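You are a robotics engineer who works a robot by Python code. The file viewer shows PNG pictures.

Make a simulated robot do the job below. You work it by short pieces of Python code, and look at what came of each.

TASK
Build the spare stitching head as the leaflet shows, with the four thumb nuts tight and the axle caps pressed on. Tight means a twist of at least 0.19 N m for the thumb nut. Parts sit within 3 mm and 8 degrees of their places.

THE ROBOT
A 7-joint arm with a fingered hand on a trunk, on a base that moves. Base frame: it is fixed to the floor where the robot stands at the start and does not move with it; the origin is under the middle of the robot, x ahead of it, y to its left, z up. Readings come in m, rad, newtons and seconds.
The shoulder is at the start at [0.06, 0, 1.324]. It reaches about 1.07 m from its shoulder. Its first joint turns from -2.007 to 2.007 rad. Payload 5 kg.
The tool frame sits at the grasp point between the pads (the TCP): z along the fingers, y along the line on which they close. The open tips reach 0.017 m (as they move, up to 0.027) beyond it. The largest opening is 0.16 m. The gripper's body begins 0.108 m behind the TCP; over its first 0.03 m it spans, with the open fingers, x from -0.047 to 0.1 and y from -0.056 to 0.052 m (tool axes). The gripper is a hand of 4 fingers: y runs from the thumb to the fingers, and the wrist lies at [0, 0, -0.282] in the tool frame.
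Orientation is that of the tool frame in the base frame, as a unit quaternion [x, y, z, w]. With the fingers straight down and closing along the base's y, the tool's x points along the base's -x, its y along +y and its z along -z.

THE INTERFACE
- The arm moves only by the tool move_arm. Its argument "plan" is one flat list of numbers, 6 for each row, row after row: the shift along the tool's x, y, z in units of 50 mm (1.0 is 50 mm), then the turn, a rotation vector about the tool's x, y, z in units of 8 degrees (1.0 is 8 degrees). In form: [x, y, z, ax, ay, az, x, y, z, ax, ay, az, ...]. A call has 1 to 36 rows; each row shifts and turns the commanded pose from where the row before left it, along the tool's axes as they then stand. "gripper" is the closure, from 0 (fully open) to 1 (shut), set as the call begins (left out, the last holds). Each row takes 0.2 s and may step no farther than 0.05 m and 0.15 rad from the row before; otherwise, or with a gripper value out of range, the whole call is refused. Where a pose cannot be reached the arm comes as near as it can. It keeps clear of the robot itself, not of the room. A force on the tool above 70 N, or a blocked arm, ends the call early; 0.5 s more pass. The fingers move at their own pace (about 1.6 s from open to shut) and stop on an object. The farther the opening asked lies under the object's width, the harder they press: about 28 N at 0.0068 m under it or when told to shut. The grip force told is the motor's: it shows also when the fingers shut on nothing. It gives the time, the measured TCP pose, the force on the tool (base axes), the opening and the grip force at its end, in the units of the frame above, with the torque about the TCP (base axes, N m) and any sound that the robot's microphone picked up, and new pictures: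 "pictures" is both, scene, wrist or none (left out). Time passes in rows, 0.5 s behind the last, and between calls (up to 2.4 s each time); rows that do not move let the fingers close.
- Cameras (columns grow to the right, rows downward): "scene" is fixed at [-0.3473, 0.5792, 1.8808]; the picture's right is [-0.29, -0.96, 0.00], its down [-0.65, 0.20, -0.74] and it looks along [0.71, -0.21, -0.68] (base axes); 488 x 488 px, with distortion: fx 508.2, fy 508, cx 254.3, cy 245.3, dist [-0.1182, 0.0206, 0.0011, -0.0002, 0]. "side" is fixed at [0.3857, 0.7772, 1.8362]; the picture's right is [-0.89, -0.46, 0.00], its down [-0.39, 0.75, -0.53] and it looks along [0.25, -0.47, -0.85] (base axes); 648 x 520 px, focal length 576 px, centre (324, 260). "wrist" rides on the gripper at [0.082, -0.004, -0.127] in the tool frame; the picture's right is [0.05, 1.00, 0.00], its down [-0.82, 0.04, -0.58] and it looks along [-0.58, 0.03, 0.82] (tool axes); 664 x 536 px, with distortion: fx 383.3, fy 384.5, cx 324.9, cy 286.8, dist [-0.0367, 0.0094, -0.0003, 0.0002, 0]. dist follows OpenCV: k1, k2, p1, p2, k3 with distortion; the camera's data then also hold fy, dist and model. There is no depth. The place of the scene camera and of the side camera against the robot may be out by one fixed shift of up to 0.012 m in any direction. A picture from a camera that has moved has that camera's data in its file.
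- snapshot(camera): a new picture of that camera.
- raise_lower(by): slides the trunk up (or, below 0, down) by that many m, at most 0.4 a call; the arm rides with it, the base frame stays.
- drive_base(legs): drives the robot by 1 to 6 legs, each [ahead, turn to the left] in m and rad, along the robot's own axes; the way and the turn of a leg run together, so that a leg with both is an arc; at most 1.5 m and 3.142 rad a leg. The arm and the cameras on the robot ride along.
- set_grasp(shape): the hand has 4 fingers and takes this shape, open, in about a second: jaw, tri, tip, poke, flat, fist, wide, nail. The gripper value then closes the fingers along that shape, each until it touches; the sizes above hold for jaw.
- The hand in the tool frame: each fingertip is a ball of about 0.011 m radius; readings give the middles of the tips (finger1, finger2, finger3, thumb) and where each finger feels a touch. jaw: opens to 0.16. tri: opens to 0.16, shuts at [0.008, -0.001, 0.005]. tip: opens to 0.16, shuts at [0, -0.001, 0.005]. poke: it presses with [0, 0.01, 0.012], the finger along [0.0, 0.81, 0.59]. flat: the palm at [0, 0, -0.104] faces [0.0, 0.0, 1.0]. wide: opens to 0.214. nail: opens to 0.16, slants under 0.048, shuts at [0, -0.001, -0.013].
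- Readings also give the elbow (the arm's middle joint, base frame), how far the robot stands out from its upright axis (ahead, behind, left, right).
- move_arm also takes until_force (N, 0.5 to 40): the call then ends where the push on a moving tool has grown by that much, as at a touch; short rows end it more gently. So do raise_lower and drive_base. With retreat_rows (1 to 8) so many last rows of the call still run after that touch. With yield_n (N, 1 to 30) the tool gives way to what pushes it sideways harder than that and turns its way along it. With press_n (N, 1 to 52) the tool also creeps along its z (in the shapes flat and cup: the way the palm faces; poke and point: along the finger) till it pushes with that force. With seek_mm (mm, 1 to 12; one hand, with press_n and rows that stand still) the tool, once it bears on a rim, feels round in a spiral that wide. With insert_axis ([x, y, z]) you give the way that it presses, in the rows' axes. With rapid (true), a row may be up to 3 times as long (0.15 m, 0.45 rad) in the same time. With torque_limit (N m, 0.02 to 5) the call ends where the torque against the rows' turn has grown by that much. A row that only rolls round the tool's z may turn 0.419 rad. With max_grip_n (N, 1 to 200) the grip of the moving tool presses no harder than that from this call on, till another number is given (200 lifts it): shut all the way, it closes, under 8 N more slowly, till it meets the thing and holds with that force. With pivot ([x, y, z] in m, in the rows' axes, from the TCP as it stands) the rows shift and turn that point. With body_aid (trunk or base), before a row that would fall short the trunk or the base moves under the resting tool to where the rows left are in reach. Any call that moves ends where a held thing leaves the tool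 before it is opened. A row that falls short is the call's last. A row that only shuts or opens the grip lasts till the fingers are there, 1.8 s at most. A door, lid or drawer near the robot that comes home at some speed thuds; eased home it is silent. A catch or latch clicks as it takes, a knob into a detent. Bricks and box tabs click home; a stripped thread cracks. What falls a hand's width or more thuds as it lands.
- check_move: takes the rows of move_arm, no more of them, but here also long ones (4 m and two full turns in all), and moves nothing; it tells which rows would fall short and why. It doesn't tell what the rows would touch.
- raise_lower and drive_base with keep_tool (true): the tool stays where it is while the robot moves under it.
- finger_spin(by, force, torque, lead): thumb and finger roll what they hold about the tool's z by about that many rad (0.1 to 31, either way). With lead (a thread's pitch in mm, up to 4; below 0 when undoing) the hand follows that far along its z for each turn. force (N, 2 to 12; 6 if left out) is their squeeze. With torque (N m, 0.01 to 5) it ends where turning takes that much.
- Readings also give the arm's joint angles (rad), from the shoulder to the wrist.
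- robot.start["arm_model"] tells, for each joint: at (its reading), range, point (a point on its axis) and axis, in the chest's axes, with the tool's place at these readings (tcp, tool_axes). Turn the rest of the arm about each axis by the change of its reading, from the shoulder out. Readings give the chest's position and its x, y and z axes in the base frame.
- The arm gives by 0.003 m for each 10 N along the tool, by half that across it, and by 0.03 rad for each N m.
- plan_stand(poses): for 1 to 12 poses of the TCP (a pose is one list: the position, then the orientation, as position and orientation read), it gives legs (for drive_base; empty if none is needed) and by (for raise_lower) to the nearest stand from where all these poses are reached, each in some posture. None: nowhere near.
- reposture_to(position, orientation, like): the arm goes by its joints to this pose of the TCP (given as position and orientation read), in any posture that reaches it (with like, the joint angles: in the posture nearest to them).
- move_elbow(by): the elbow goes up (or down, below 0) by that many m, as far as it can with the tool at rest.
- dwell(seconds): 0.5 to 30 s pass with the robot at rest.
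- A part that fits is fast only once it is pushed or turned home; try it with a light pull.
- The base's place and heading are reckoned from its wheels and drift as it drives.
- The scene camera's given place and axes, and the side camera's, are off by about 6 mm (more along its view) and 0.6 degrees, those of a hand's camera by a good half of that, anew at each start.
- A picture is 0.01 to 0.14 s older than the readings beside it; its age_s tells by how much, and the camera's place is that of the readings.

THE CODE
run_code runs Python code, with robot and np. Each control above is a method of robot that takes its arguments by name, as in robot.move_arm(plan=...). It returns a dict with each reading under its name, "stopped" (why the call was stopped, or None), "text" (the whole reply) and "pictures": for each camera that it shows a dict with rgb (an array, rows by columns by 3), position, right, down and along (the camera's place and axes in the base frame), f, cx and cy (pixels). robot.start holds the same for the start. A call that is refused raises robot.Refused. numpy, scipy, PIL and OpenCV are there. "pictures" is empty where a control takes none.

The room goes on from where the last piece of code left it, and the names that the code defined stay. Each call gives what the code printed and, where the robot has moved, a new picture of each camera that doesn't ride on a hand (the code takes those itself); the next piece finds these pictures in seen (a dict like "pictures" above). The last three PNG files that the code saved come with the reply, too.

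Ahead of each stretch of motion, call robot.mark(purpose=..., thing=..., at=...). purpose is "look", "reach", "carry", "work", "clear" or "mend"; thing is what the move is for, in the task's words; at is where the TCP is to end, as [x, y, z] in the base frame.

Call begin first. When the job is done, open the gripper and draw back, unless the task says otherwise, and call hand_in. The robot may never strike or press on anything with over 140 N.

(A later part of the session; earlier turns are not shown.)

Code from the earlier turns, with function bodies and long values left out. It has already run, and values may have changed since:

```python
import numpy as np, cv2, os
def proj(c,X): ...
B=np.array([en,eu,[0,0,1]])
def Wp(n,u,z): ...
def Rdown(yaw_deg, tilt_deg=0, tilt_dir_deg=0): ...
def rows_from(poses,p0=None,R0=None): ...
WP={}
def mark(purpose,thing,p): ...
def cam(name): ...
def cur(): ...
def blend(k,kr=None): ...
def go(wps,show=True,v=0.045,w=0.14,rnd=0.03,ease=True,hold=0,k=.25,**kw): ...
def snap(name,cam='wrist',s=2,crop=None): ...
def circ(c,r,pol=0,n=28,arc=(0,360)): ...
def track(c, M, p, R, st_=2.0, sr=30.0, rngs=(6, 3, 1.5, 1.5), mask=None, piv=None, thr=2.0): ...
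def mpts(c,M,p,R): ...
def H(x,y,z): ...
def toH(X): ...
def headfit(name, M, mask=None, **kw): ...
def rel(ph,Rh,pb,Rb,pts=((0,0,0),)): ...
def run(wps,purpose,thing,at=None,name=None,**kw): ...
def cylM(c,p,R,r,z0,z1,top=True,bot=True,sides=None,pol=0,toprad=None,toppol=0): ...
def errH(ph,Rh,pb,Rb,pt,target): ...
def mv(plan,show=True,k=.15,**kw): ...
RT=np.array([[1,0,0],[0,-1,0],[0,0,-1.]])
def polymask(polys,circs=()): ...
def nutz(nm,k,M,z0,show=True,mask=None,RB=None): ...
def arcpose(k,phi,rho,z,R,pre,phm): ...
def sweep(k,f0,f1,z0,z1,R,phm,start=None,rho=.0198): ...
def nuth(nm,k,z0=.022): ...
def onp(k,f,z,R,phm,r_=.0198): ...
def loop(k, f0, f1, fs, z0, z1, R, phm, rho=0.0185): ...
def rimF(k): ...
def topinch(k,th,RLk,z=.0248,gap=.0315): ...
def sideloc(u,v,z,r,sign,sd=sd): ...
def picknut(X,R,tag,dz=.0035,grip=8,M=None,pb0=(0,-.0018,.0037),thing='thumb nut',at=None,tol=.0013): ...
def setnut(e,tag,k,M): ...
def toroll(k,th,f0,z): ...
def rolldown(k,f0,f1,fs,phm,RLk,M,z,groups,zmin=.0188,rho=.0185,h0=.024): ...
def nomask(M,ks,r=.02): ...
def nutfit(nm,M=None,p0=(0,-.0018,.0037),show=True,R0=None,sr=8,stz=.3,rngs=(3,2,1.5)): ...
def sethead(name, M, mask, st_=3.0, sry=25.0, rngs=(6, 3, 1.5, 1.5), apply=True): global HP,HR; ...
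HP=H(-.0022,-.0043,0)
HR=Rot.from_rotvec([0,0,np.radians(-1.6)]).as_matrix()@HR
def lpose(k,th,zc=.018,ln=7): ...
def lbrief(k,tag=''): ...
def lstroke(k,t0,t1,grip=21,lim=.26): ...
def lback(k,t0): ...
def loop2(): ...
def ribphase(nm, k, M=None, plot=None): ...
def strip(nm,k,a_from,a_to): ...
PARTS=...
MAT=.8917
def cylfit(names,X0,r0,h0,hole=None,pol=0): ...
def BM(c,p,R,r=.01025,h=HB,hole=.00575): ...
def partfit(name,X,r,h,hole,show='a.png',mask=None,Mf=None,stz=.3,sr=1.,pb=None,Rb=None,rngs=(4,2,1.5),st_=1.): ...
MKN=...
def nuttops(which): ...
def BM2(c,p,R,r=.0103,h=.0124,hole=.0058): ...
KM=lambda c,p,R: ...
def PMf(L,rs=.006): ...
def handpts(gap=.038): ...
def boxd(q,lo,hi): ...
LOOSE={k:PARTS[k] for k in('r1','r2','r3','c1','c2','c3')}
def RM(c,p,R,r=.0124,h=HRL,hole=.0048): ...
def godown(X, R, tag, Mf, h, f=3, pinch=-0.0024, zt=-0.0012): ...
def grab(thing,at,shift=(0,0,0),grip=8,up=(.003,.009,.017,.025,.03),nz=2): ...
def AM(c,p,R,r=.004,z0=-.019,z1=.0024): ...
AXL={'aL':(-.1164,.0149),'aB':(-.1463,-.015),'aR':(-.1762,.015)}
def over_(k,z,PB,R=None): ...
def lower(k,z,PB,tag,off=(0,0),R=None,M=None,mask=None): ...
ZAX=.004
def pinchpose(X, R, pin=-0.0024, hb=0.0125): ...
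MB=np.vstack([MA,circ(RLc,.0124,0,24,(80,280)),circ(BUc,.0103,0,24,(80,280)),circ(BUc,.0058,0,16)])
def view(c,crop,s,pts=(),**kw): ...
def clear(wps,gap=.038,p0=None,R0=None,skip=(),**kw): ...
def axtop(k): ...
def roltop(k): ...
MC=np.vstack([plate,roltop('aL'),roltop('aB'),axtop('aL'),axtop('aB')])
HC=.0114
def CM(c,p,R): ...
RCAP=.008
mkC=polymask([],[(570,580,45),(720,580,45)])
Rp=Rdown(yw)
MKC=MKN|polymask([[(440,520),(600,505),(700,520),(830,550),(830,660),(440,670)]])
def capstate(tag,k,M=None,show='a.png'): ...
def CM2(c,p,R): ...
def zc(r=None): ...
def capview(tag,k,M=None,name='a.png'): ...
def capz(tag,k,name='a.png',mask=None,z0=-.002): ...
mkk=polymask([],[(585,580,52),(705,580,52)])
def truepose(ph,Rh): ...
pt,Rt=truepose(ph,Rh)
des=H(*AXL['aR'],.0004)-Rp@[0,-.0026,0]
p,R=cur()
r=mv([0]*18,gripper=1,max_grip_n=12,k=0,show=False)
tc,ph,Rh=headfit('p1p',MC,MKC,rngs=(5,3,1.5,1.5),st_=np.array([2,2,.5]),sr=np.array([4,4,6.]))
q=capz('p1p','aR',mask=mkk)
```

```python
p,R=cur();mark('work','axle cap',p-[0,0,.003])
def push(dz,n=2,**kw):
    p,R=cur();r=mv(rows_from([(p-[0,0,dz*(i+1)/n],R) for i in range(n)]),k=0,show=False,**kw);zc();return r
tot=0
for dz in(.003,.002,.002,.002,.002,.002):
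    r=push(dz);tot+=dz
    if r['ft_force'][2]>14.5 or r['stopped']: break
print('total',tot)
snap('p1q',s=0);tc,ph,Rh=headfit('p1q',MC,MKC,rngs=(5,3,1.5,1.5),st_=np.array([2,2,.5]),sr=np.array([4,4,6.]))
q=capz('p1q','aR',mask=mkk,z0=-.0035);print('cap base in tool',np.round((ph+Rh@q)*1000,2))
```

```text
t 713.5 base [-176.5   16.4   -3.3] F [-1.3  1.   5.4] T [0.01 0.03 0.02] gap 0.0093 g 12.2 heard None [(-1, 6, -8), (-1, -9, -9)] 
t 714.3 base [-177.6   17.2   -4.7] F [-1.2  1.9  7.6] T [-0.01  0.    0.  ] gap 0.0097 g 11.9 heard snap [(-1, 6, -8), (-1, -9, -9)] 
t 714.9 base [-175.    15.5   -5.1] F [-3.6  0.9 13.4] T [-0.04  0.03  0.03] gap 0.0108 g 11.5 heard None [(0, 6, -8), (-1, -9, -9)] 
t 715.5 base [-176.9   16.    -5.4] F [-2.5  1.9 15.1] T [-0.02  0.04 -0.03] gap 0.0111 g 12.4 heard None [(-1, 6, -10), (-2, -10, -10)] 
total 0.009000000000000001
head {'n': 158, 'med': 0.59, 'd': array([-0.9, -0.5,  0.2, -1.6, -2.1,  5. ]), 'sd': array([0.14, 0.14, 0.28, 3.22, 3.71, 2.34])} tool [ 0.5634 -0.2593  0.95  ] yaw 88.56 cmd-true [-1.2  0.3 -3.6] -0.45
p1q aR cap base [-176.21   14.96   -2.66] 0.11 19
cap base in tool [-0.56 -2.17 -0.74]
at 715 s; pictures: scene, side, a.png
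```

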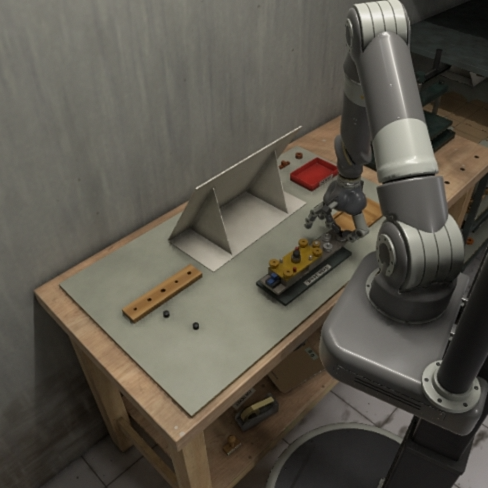

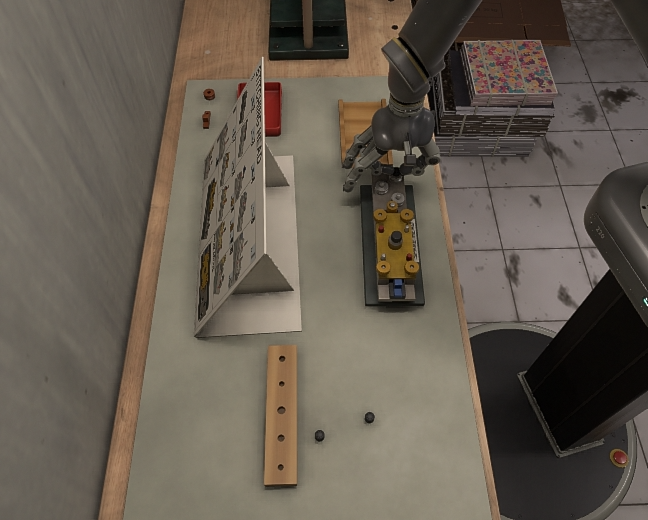

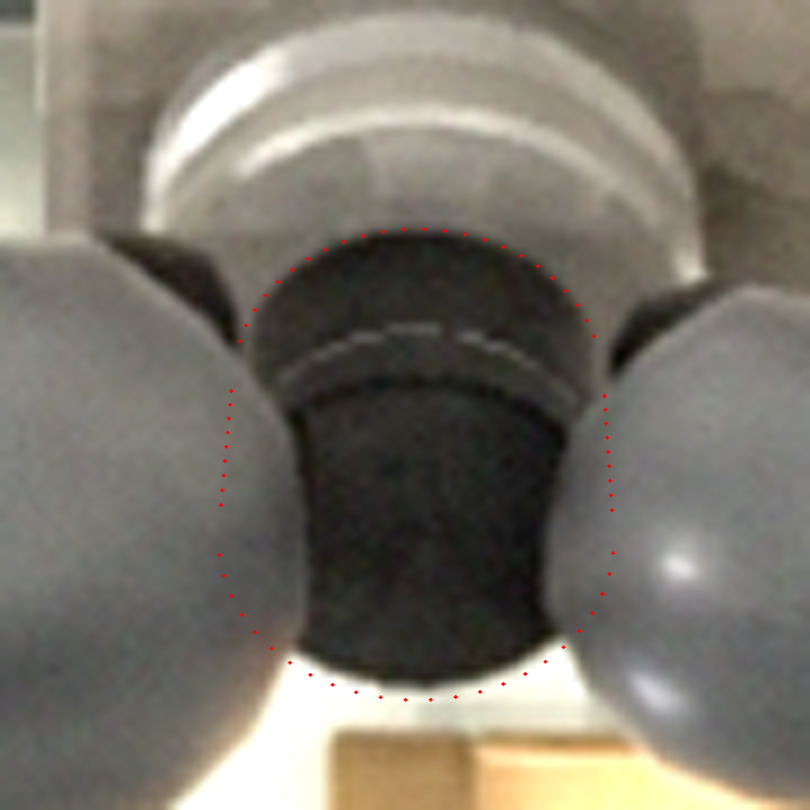

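```python
def pull(first=.005,lim=2.2,step=.0012,nmax=7):
    r=push(-first,n=3)
    for i in range(nmax):
        p,R=cur();r=mv(rows_from([(p+[0,0,step],R)])+[0]*12,k=0,show=False);zc()
        if r.get('heard') or r['mean force'][2]<-lim: break
    return r
r=pull()
snap('p1r',s=0);tc,ph,Rh=headfit('p1r',MC,MKC,rngs=(5,3,1.5,1.5),st_=np.array([2,2,.5]),sr=np.array([4,4,6.]))
q=capz('p1r','aR',mask=mkk,z0=-.003);print('cap base in tool',np.round((ph+Rh@q)*1000,2))
```

```text
t 716.3 base [-176.6   16.1   -4.8] F [-2.  -0.6  5.5] T [0.01 0.03 0.01] gap 0.0099 g 12.5 heard None [(-2, 6, -8), (-1, -10, -9)] 
t 716.9 base [-176.6   16.3   -4.6] F [-0.8  0.6  3.4] T [ 0.01 -0.   -0.03] gap 0.0098 g 11.9 heard None [(-1, 6, -7), (-1, -9, -8)] 
t 717.6 base [-176.    15.7   -3.7] F [-0.4  0.4  1.8] T [-0.01  0.03  0.01] gap 0.0091 g 12.3 heard None [(0, 6, -8), (-1, -9, -8)] 
t 718.3 base [-177.    16.3   -1.6] F [-0.4 -0.6 -0. ] T [-0.04 -0.01  0.  ] gap 0.0075 g 12.1 heard None [(-1, 6, -7), (-2, -10, -7)] 
t 719.0 base [-177.    16.2   -1.1] F [0.1 0.4 0.7] T [ 0.01  0.   -0.01] gap 0.0077 g 12.4 heard None [(-1, 6, -5), (-1, -10, -6)] 
t 719.7 base [-176.2   15.9   -0.5] F [ 0.2  0.3 -1.5] T [0.   0.   0.02] gap 0.0069 g 12.4 heard None [(-1, 6, -4), (-1, -10, -4)] 
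t 720.4 base [-176.1   18.    -1.8] F [-0.   0.5 -4.4] T [ 0.01 -0.   -0.02] gap 0.0061 g 11.8 heard None [(0, 6, -4), (-2, -10, -2)] 
head {'n': 161, 'med': 0.64, 'd': array([-0.8, -1.9,  0.4, -1. , -2.2,  4.4]), 'sd': array([0.15, 0.17, 0.32, 3.39, 3.74, 2.59])} tool [ 0.5639 -0.2592  0.9552] yaw 88.57 cmd-true [-1.7  0.2  3.4] -0.46
p1r aR cap base [-176.2    14.93   -2.79] 0.12 24
cap base in tool [-0.63 -2.65  4.58]
at 720 s; pictures: scene, side, a.png
```

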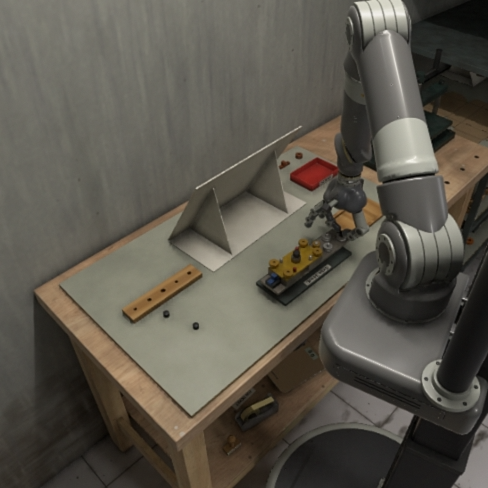

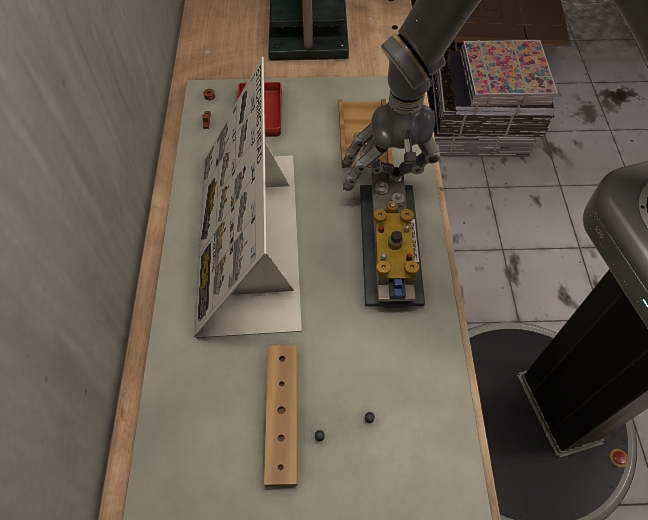

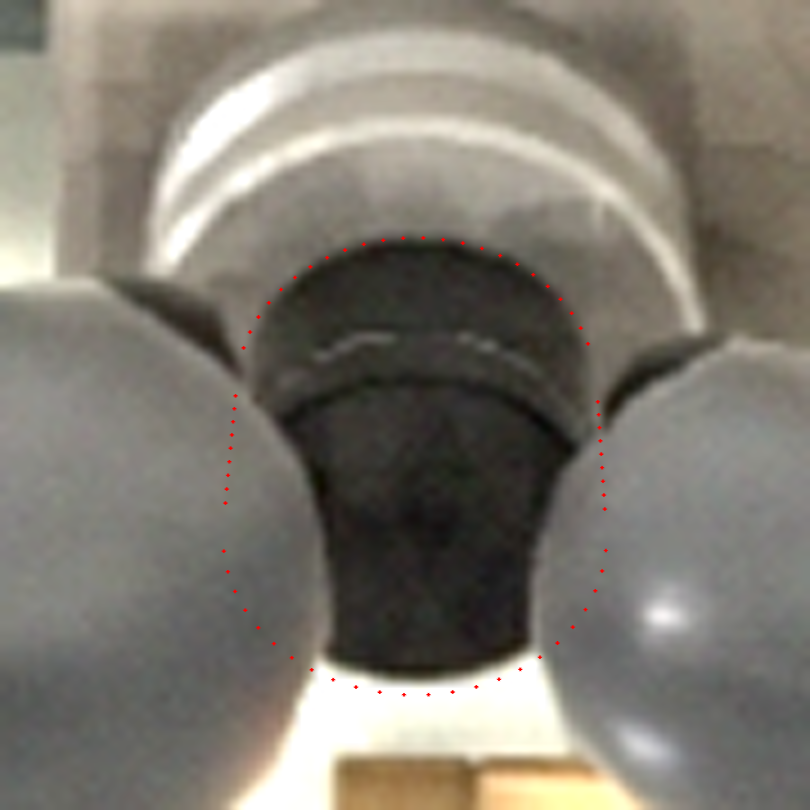

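```python
p,R=cur();mark('clear','axle cap',p+[0,0,.03])
r=mv(rows_from([(p-[0,0,.002],R)])+[0]*6,gripper=1-.028/.16,max_grip_n=8,k=0,show=False);print('heard',r.get('heard'))
blend(.7,.5);p,R=cur();r=go([(p+[0,0,.028],R)],v=.02,k=.2,show=False);print('heard',r.get('heard'))
snap('p1s',s=0);tc,ph,Rh=headfit('p1s',MC,MKN,rngs=(5,3,1.5,1.5),st_=np.array([2,2,.5]),sr=np.array([4,4,6.]));capz('p1s','aR',z0=-.003,name='b.png')
RC2=Rdown(30);XC2=np.r_[PARTS['c2'][:2],MAT];gc2=XC2-RC2@[0,-.0024,0]
wpsc=[(Wp(.566,-.235,1.03),Rp),(Wp(.575,.0,1.035),Rdown(66)),(Wp(.635,.19,1.0),Rdown(34)),(gc2+[0,0,.05],RC2),(gc2+[0,0,.03],RC2)]
clear(wpsc+[(gc2,RC2)],gap=.028,skip=('c2',),rnd=.04)
```

```text
heard None
heard None
head {'n': 186, 'med': 0.55, 'd': array([-1.1, -0.7,  0. , -0.9, -2.6,  5.1]), 'sd': array([0.18, 0.2 , 0.32, 3.46, 3.59, 1.99])} tool [ 0.5635 -0.2581  0.9821] yaw 88.59 cmd-true [-1.7 -1.5  0.6] -0.41
p1s aR cap base [-176.27   14.9    -3.59] 0.46 66
{'leaflet': 33, 'block': 18, 'head': 38, 'plug': 43, 'axles': 28}
at 723 s; pictures: scene, side, b.png
```

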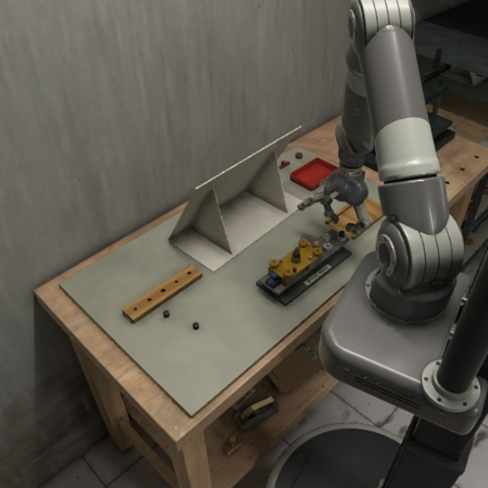

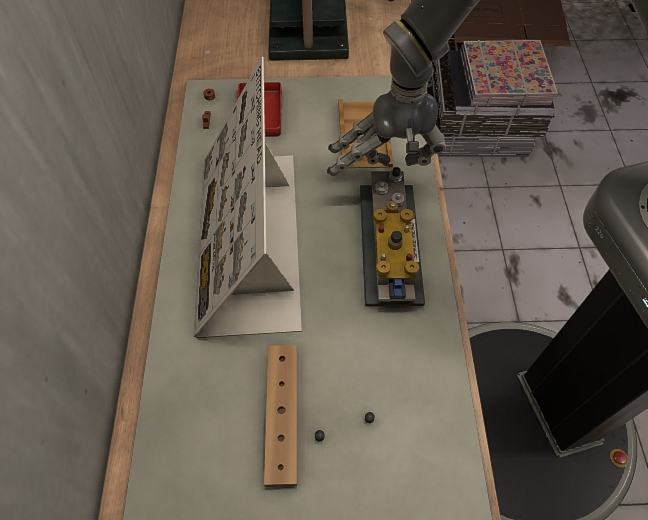

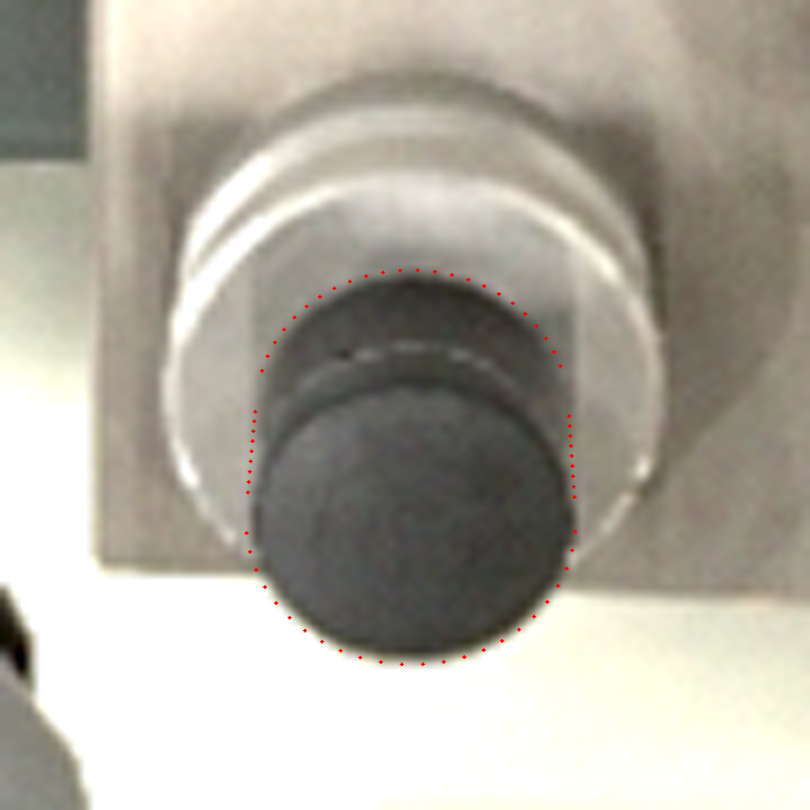

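```python
r=run(wpsc,'reach','axle cap',at=gc2,name='p2a',rnd=.04)
c=cam('p2a');m=proj(c,PARTS['c2']);print(m*2)
Xk=cylfit(['p2a'],PARTS['c2'],.0078,HC,pol=1)
b0=np.r_[Xk[:2],MAT]
view(WP['p2a'],(m[0]-35,m[1]-40,m[0]+35,m[1]+30),10,[(mpts(c,CM(c,b0,np.eye(3)),b0,np.eye(3)),(255,0,0))],gain=3,gamma=.8,name='a.png');
```

```text
t 726.0 nuz [0.6493 0.2101 0.9223] yaw 29.83 cmd-meas [-1.6  2.5 -0.6] 0.17 zax [ 0.    -0.002] F [ 0.3 -0.5 -0.2] T [0.03 0.01 0.01] gap 0.0272 grip 0.1 stopped: None
   tips [0.0001, 0.0235, -0.0107] [-0.0003, -0.027, -0.014] q [-0.421, 0.831, -0.356, 2.056, 0.641, 0.443, 0.641] 
[631.0257 495.4241]
[0.6475 0.214  0.8917] d 15.86 h 11.33 hole -0.00 med 0.06
at 726 s; pictures: scene, side, p2a.png, a.png
```

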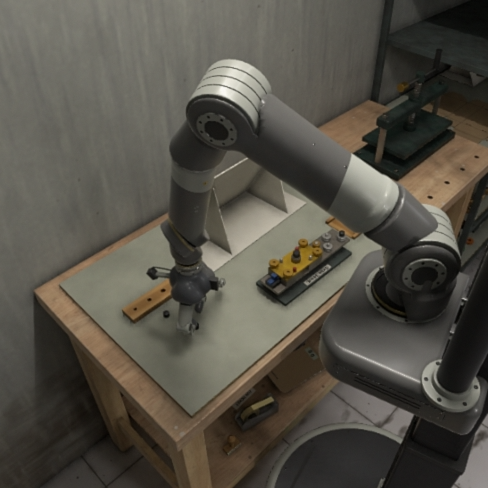

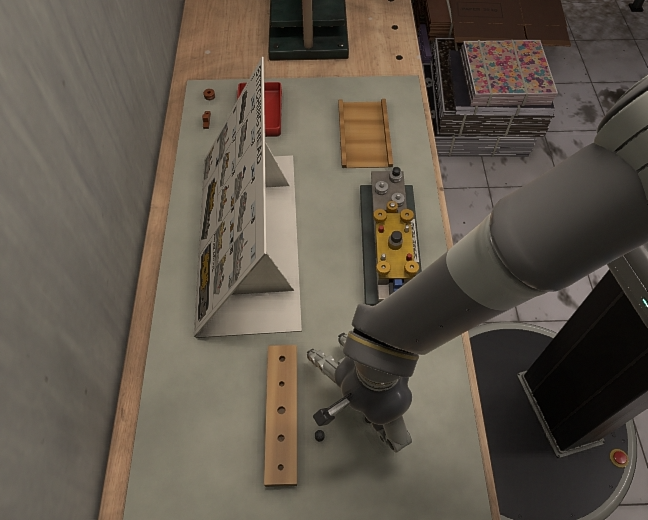

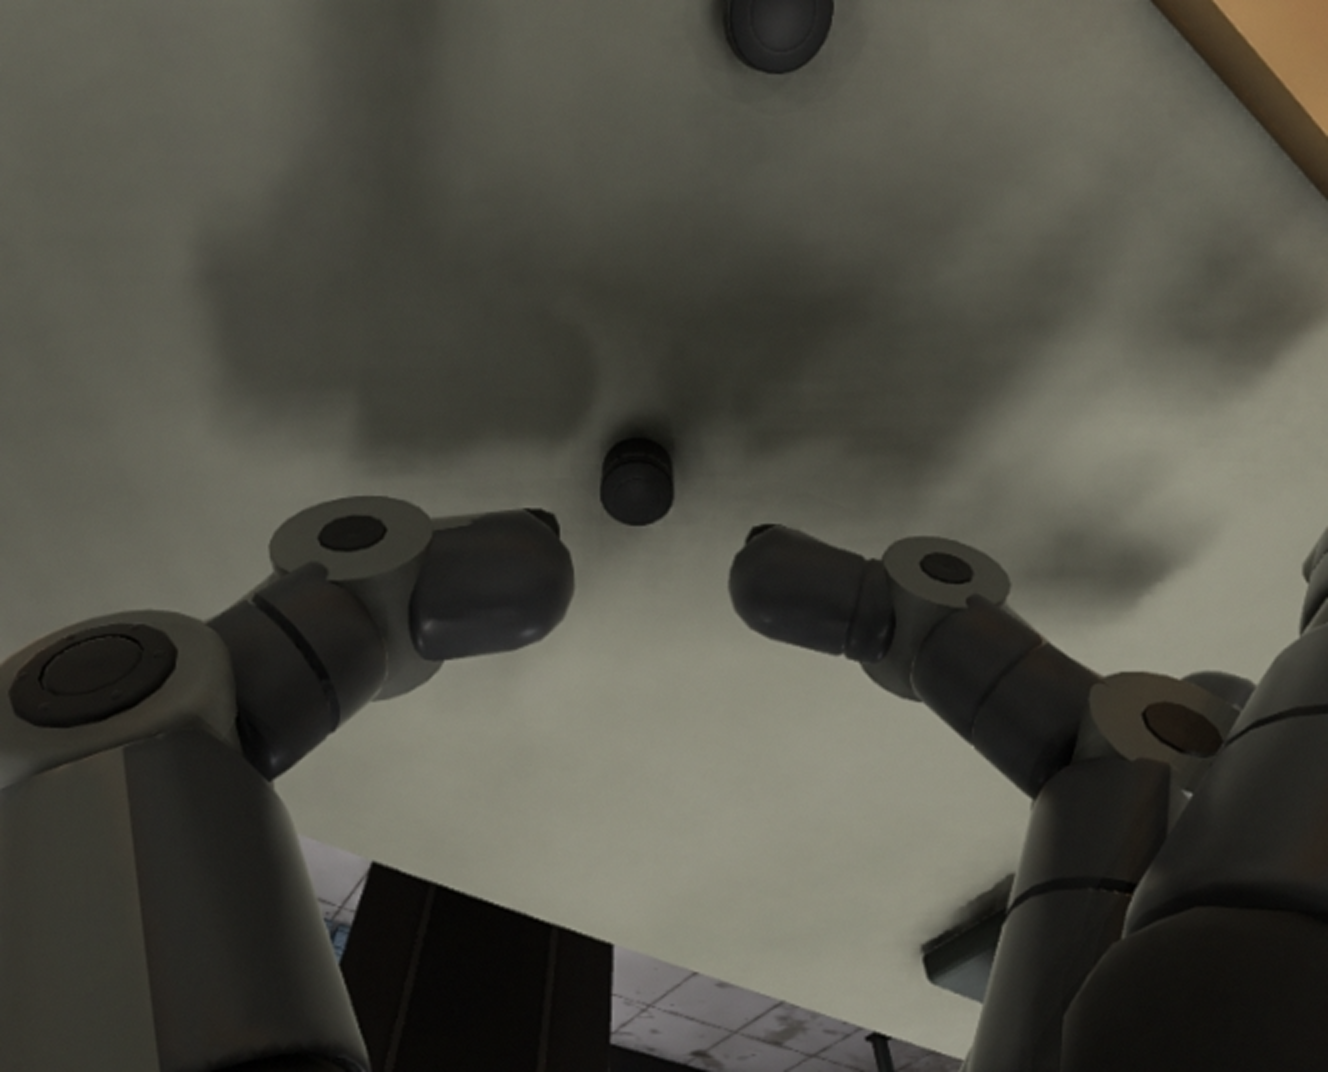

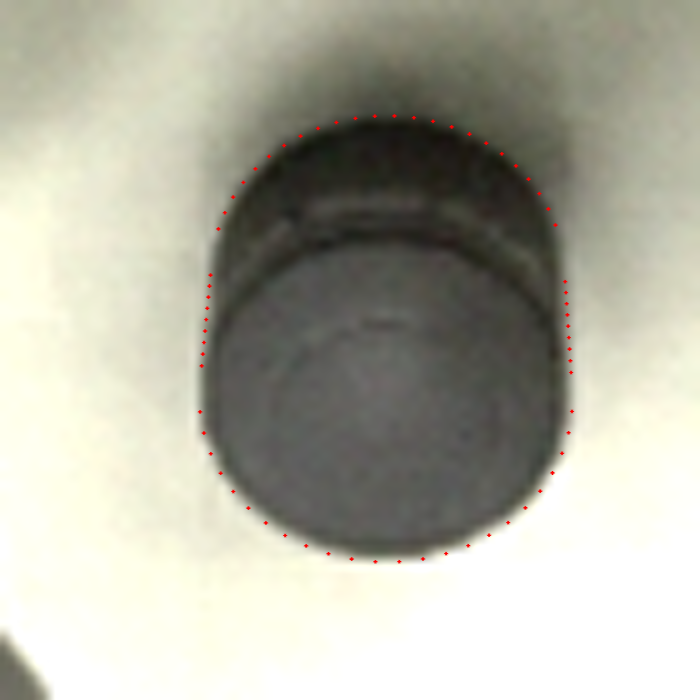

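```python
RCAP=.0079
def godown2(X,R,tag,pinch=-.0024,zt=0.):
    g=X-R@[0,pinch,0]+[0,0,zt]
    go([(g+[0,0,.008],R)],v=.014,k=.15,show=False)
    mv(rows_from([(g+[0,0,z],R) for z in(.005,.0027,.001,0)]),until_force=3,k=.2)
    snap(tag,s=0);return partfit(tag,X,0,HC,0,Mf=CM)
pb,Rb=godown2(b0,RC2,'p2b',zt=-.0003)
```

```text
t 728.1 nuz [0.6496 0.2117 0.8923] yaw 29.99 cmd-meas [-0.8  0.2 -0.9] 0.01 zax [ 0.    -0.002] F [-0.8  0.4  0. ] T [-0.01  0.    0.03] gap 0.0272 grip 0.0 stopped: None
   tips [0.0001, 0.0235, -0.0107] [-0.0003, -0.027, -0.014] q [-0.377, 0.897, -0.304, 2.026, 0.688, 0.386, 0.621] 
p2b base in tool [-0.39 -3.43  0.69] axis [0.1 0.1] 0.11 64
at 728 s; pictures: scene, side, a.png
```

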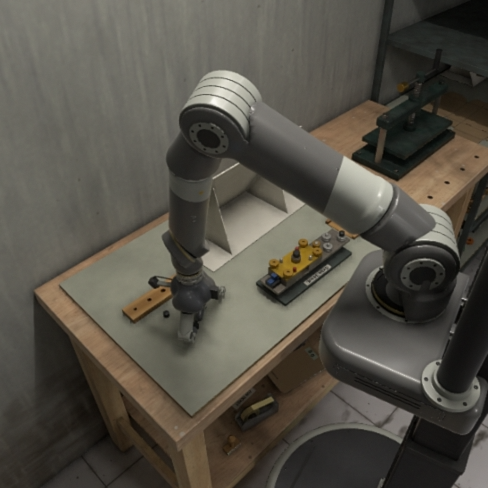

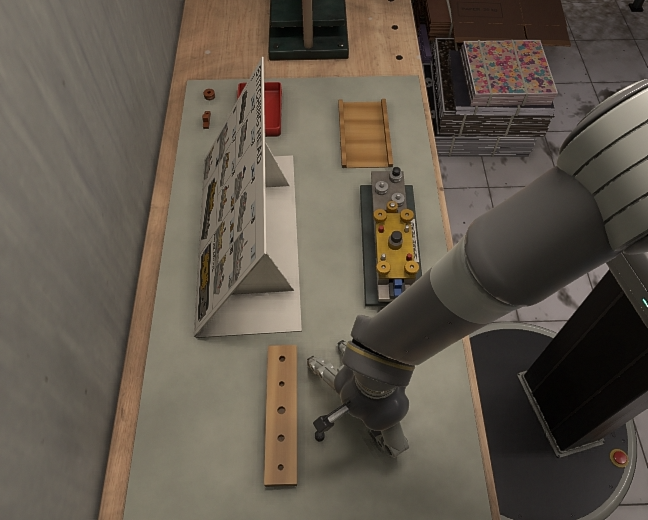

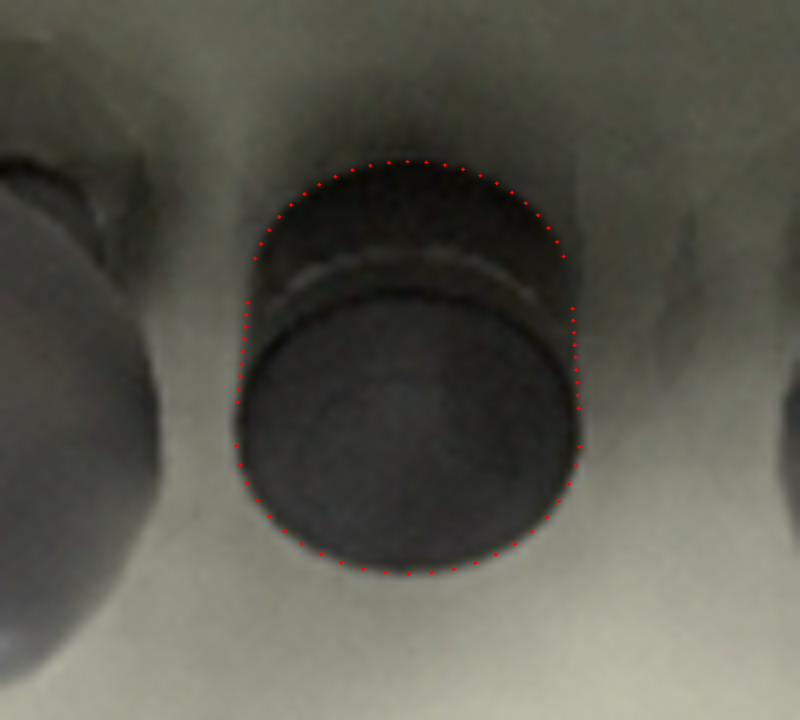

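```python
r=grab('axle cap',H(*AXL['aB'],-.003),shift=(-.0001,-.0004,.0003),nz=3)
snap('p2c',s=0)
pb,Rb=partfit('p2c',None,0,HC,0,pb=np.array([0,-.0027,.0003]),Rb=RT,sr=np.array([60,60,.01]),stz=.6,Mf=CM2,mask=mkC)
view(WP['p2c'],(270,230,370,330),9,gain=3,gamma=.8,name='b.png');
```

```text
gap 0.0111 grip 7.9 F [2.2, -1.5, 5.9]
t 731.6 nuz [0.6501 0.2115 0.9219] yaw 29.99 cmd-meas [-1.5  0.7 -0.6] 0.01 zax [0.002 0.   ] F [-0.  -0.1 -0.4] T [ 0.02  0.01 -0.03] gap 0.0111 grip 7.9 stopped: None
   tips [-0.0003, 0.0159, -0.0118] [0.0, -0.0203, -0.0136] q [-0.422, 0.833, -0.356, 2.051, 0.639, 0.447, 0.644] {'touch': [None, [0.0009, 0.0049, -0.0119], None, [0.0001, -0.0096, -0.013]]}
p2c base in tool [-0.26 -1.83 -0.16] axis [ 1.  -1.2] 0.08 46
at 732 s; pictures: scene, side, a.png, b.png
```

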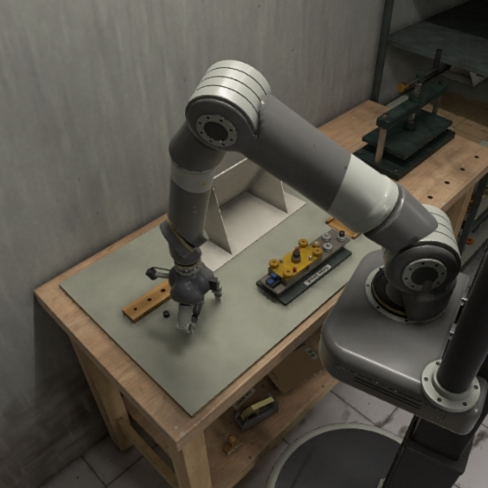

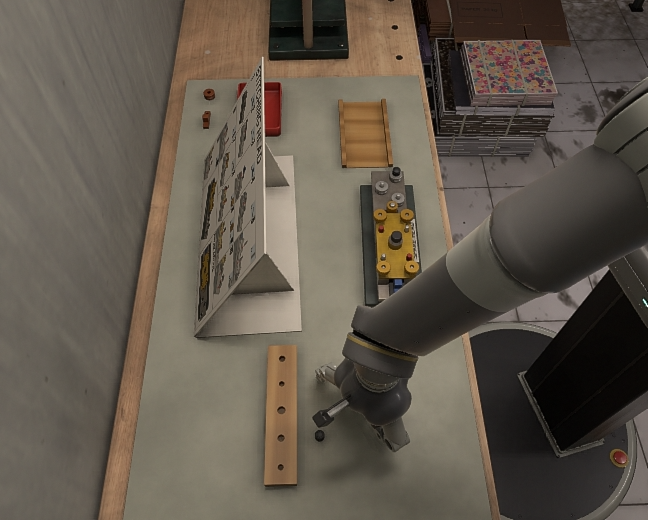

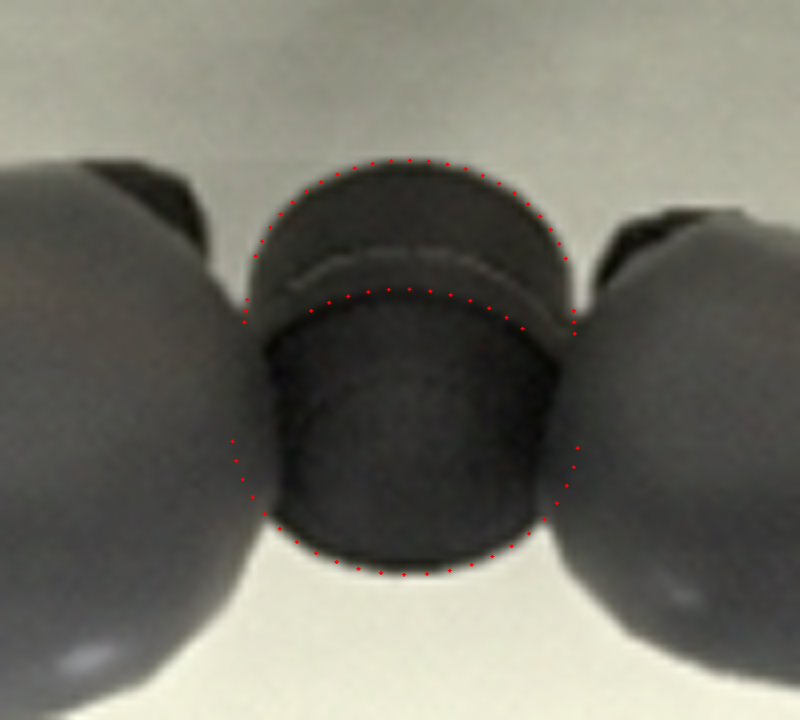

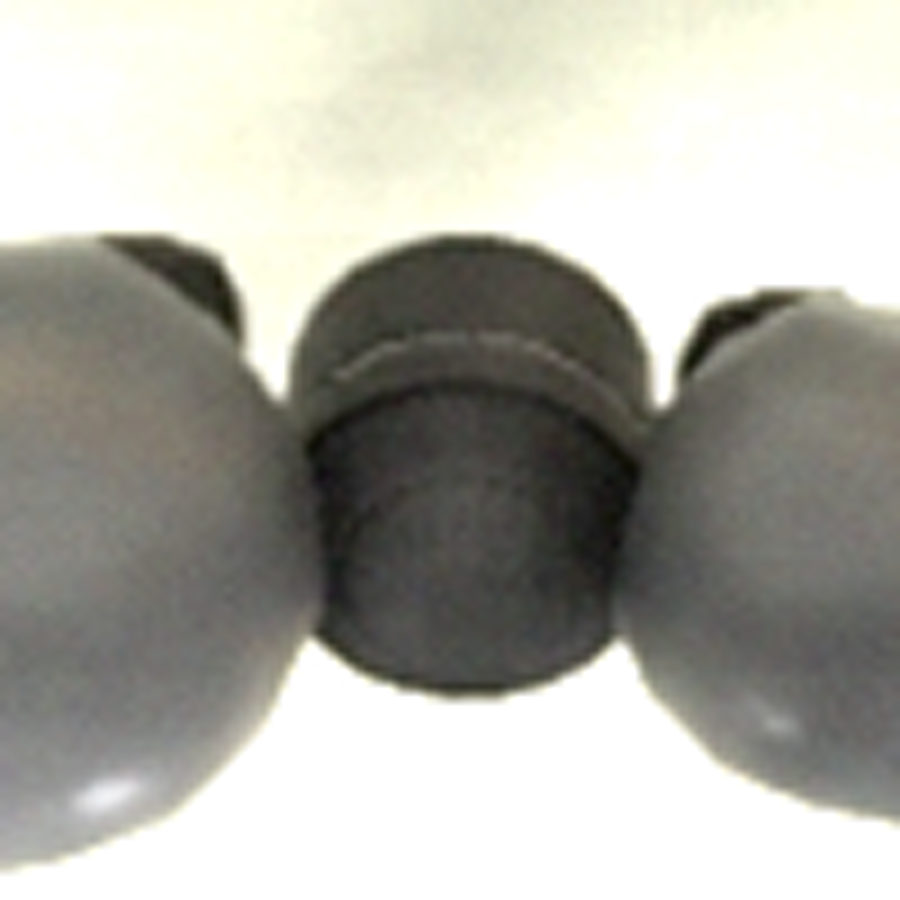

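```python
PBc,RBc=pb.copy(),RT.copy();LOOSE.pop('c2',None)
tp=over_('aB',.028,PBc);p,R=cur()
wps=[(p+[0,0,.035],R),(Wp(.63,.185,1.015),Rdown(34)),(Wp(.58,0,1.04),Rdown(66)),(tp+Wp(0,.025,.045),Rp),(tp+[0,0,.012],Rp),(tp,Rp)]
clear(wps,gap=.012,rnd=.04)
r=run(wps,'carry','axle cap',at=over_('aB',-.003,PBc),name='p2d',rnd=.04)
MF=np.vstack([MB,axtop('aL')])
tc,ph,Rh=headfit('p2d',np.vstack([MF,axtop('aB')]),MKC,rngs=(6,3,1.5,1.5),st_=2.,sr=np.array([4,4,6.]))
pb,Rb=partfit('p2d',None,0,HC,0,pb=PBc,Rb=RT,sr=np.array([15,15,.01]),stz=.3,Mf=CM2,mask=mkC,show=None)
rel(ph,Rh,pb,Rb);print(r['finger_gap'])
view(WP['p2d'],(160,40,400,330),4,[(mpts(tc,np.vstack([MF,axtop('aB')]),ph,Rh),(255,0,0))],gain=1.8,gamma=.8,name='a.png');
```

```text
{'leaflet': 35, 'block': 35, 'head': 45, 'plug': 43, 'bush': 43, 'axles': 20}
t 734.9 nuz [ 0.597  -0.2309  0.9795] yaw 88.24 cmd-meas [-3.   0.2  1.7] -0.14 zax [ 0.0037 -0.0025] F [ 0.5 -0.8  0.1] T [0.01 0.   0.  ] gap 0.0108 grip 8.3 stopped: None
   tips [0.0005, 0.014, -0.0124] [0.0, -0.0203, -0.0136] q [0.703, 0.684, -0.222, 2.039, 0.199, 0.518, -1.031] {'touch': [None, [0.0011, 0.006, -0.0128], None, [-0.0006, -0.0098, -0.0132]]}
head {'n': 223, 'med': 0.37, 'd': array([-1.3, -0. ,  0. , -2.7, -2. , -1.9]), 'sd': array([0.08, 0.15, 0.29, 2.79, 3.3 , 1.68])} tool [ 0.5971 -0.2298  0.98  ] yaw 88.19 cmd-true [-2.3 -0.9  0.8] -0.05
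p2d base in tool [ 0.02 -1.83 -0.23] axis [ 0.2 -0. ] 0.1 46
in head: rot [-0.12  0.12  0.09] [array([-145.08,  -18.06,   26.82])]
0.0108
at 735 s; pictures: scene, side, p2d.png, a.png
```

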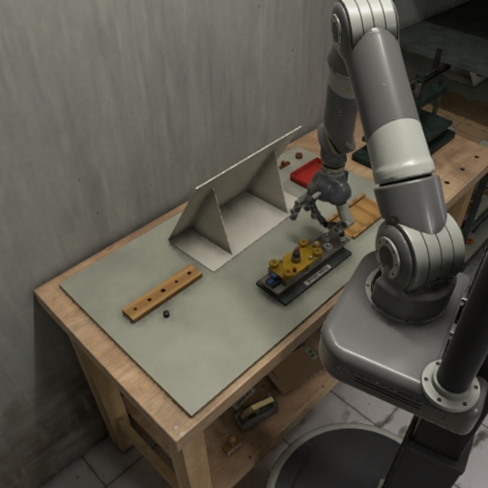

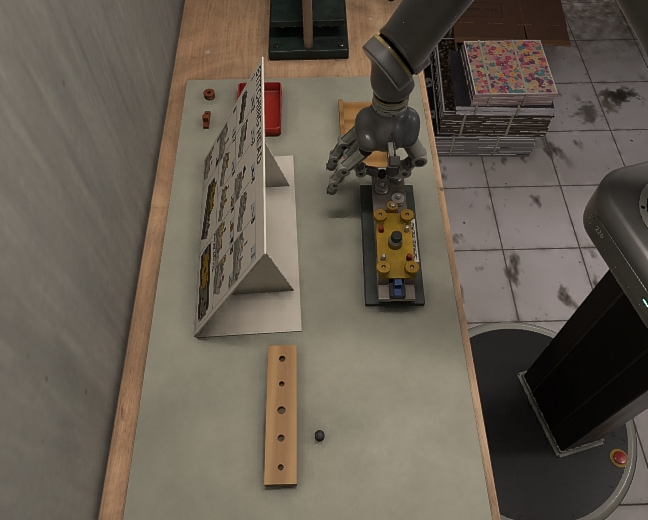

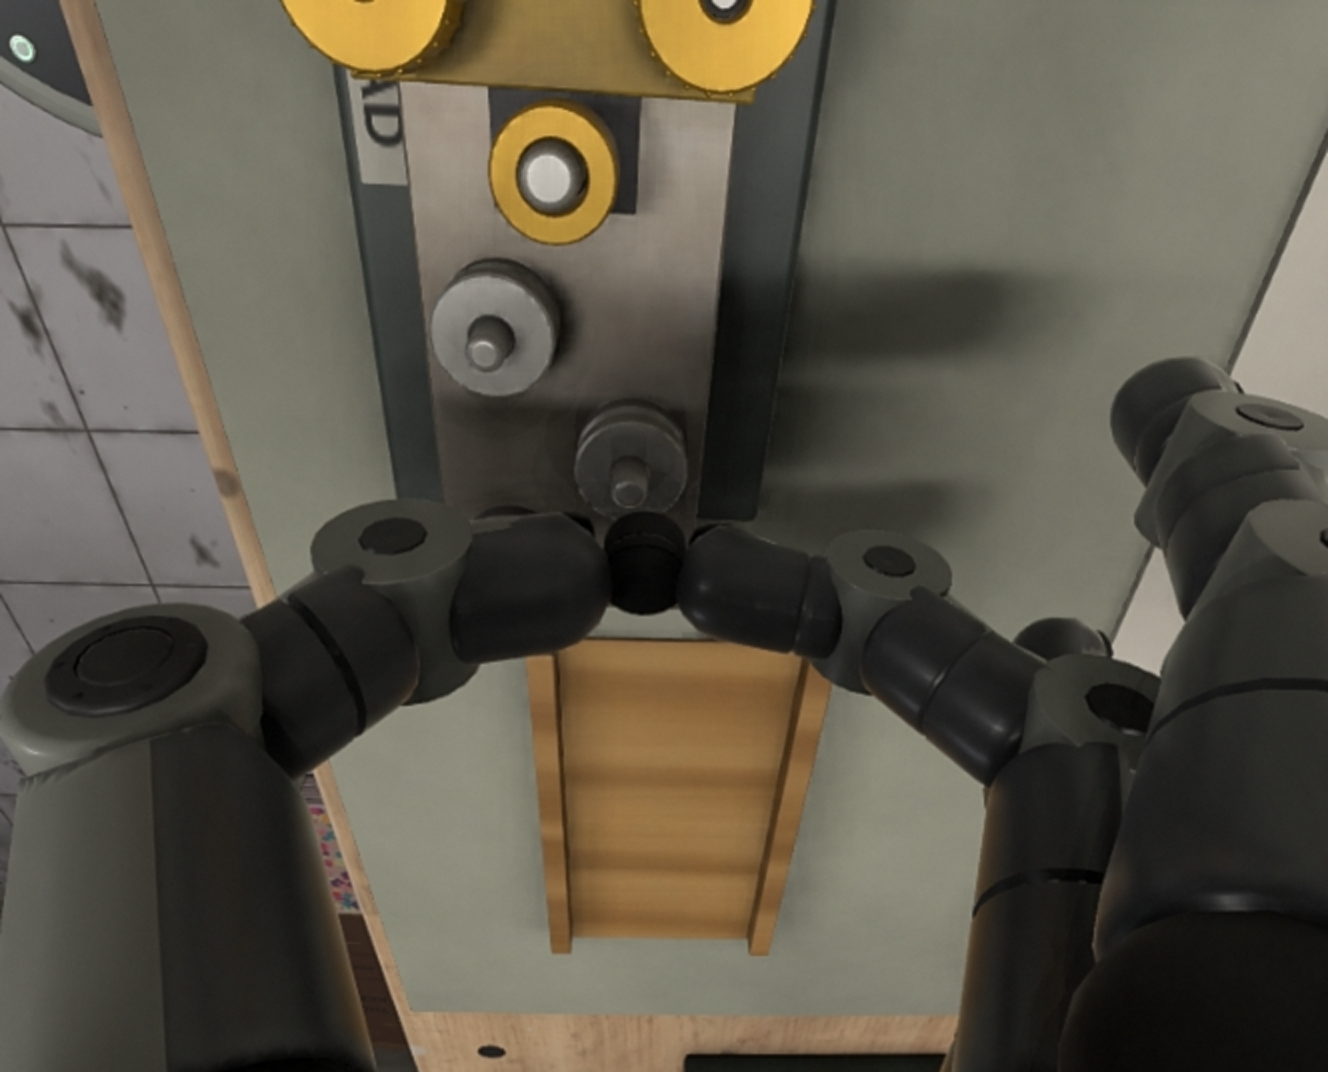

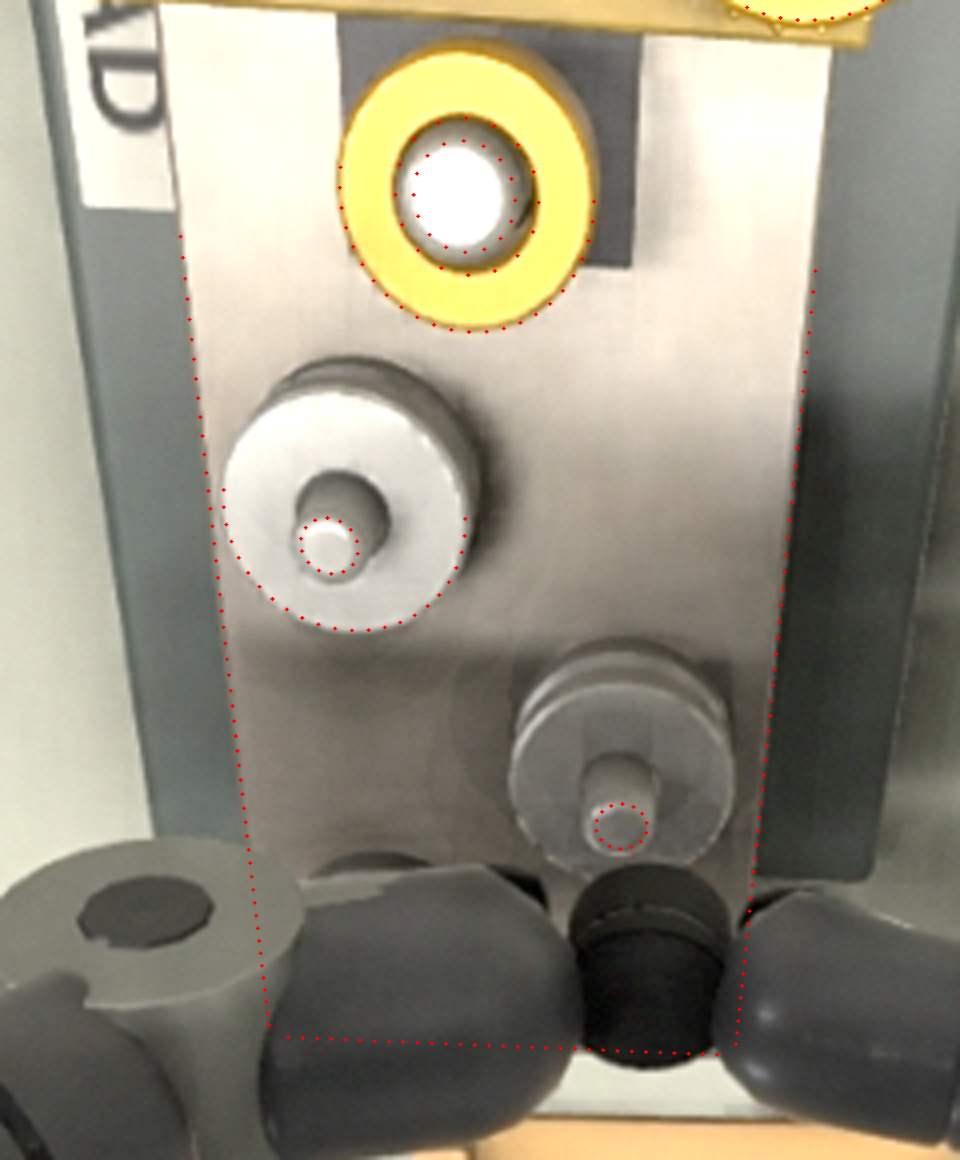

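```python
PBc=pb.copy()
tc,ph,Rh=lower('aB',.007,PBc,'p2e',off=(-.0017,-.0009),M=MF,mask=MKC)
pb,Rb=partfit('p2e',None,0,HC,0,pb=PBc,Rb=RT,sr=np.array([15,15,.01]),stz=.3,Mf=CM2,mask=mkC,show=None)
rel(ph,Rh,pb,Rb);print('err',errH(ph,Rh,pb,Rb,(0,0,0),(*AXL['aB'],ZAX))*1000)
view(WP['p2e'],(275,215,365,325),8,[(mpts(tc,circ((*AXL['aB'],-.005),.0121,0,24,(-90,90)),ph,Rh),(0,255,0)),(mpts(tc,CM2(tc,pb,Rb),pb,Rb),(255,0,0))],gain=2.5,gamma=.8,name='a.png');
```

```text
t 736.6 nuz [ 0.5933 -0.2327  0.9583] yaw 88.14 cmd-meas [-1.1  0.9  1.8] -0.04 zax [-0.002   0.0035] F [ 1.1  0.7 -0.6] T [ 0.02  0.02 -0.02] gap 0.0108 grip 8.6 stopped: None
   tips [0.0005, 0.014, -0.0124] [0.0, -0.0203, -0.0136] q [0.73, 0.728, -0.201, 2.033, 0.218, 0.482, -1.038] {'touch': [None, [0.0009, 0.0062, -0.0123], None, [0.0004, -0.0104, -0.0126]]}
head {'n': 198, 'med': 0.42, 'd': array([-1. ,  0. ,  0.8, -2.9, -1.1, -1.3]), 'sd': array([0.08, 0.11, 0.24, 2.77, 3.26, 1.77])} tool [ 0.5924 -0.2309  0.9596] yaw 88.15 cmd-true [-0.  -1.   0.4] -0.05
p2e base in tool [ 0.04 -1.86 -0.27] axis [ 0.4 -0.2] 0.08 46
in head: rot [0.02 0.07 0.05] [array([-146.32,  -13.4 ,    6.48])]
err [ 0.0173 -1.6022 -2.4768]
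at 737 s; pictures: scene, side, a.png
```

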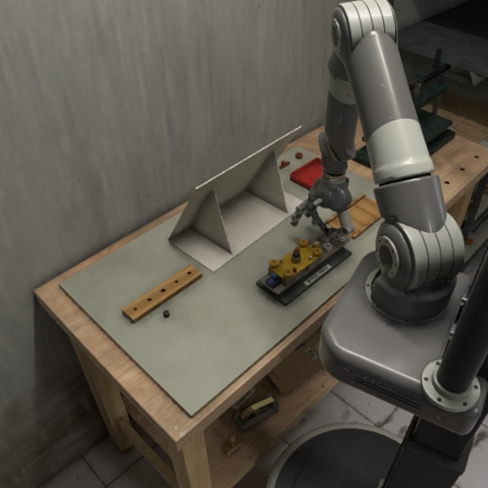

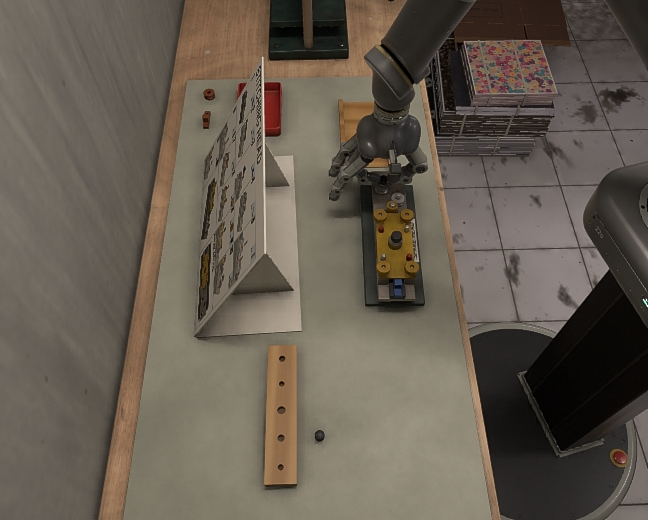

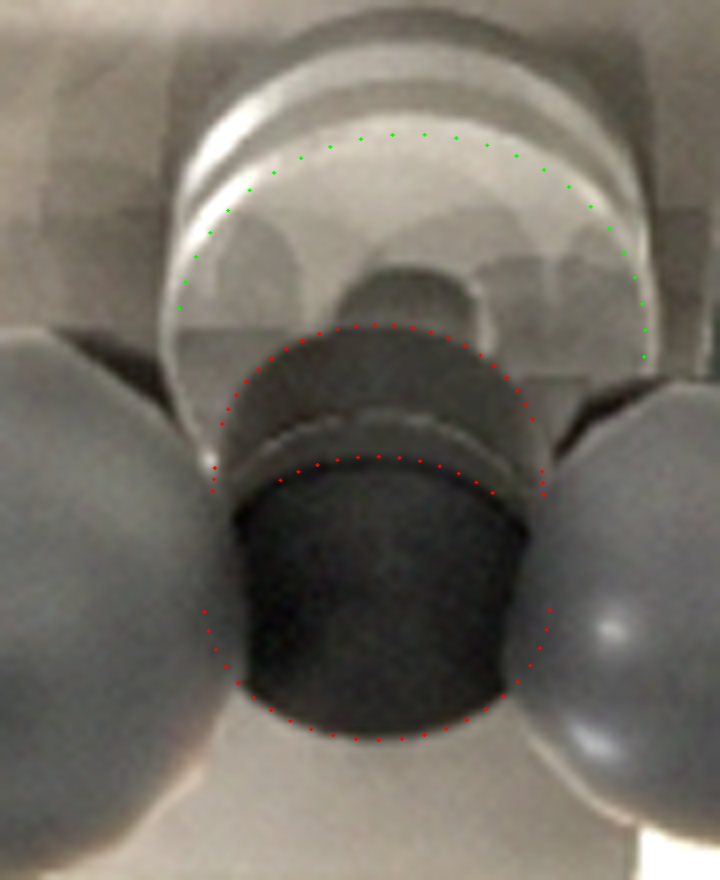

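```python
p,R=cur();p1=p+HR@[.0002,-.0015,0]
r=mv(rows_from([(p1-[0,0,z],R) for z in(.0002,.0006,.0016,.003,.0045,.006,.0075,.009,.0102)]),until_force=3.5,k=0,show=False);zc()
snap('p2f',s=0);tc,ph,Rh=headfit('p2f',MF,MKC,rngs=(5,3,1.5,1.5),st_=np.array([2,2,.5]),sr=np.array([4,4,6.]))
q=capz('p2f','aB',mask=mkk);print('cap base in tool',np.round((ph+Rh@q)*1000,2))
```

```text
t 738.7 base [-147.9  -15.5   -1.8] F [ 0.4 -2.5 -0.2] T [-0.    0.04 -0.01] gap 0.0074 g 8.3 heard None [(-2, 6, -5), (0, -11, -4)] 
head {'n': 198, 'med': 0.53, 'd': array([-0.3, -0.1, -0.5, -1.5, -2. , -2.9]), 'sd': array([0.1 , 0.1 , 0.25, 2.42, 3.33, 1.57])} tool [ 0.5943 -0.2316  0.9506] yaw 88.11 cmd-true [-0.4 -0.2 -0.8] -0.01
p2f aB cap base [-146.32  -14.92   -1.31] 0.56 21
cap base in tool [ 0.68 -2.25 -1.49]
at 739 s; pictures: scene, side, a.png
```

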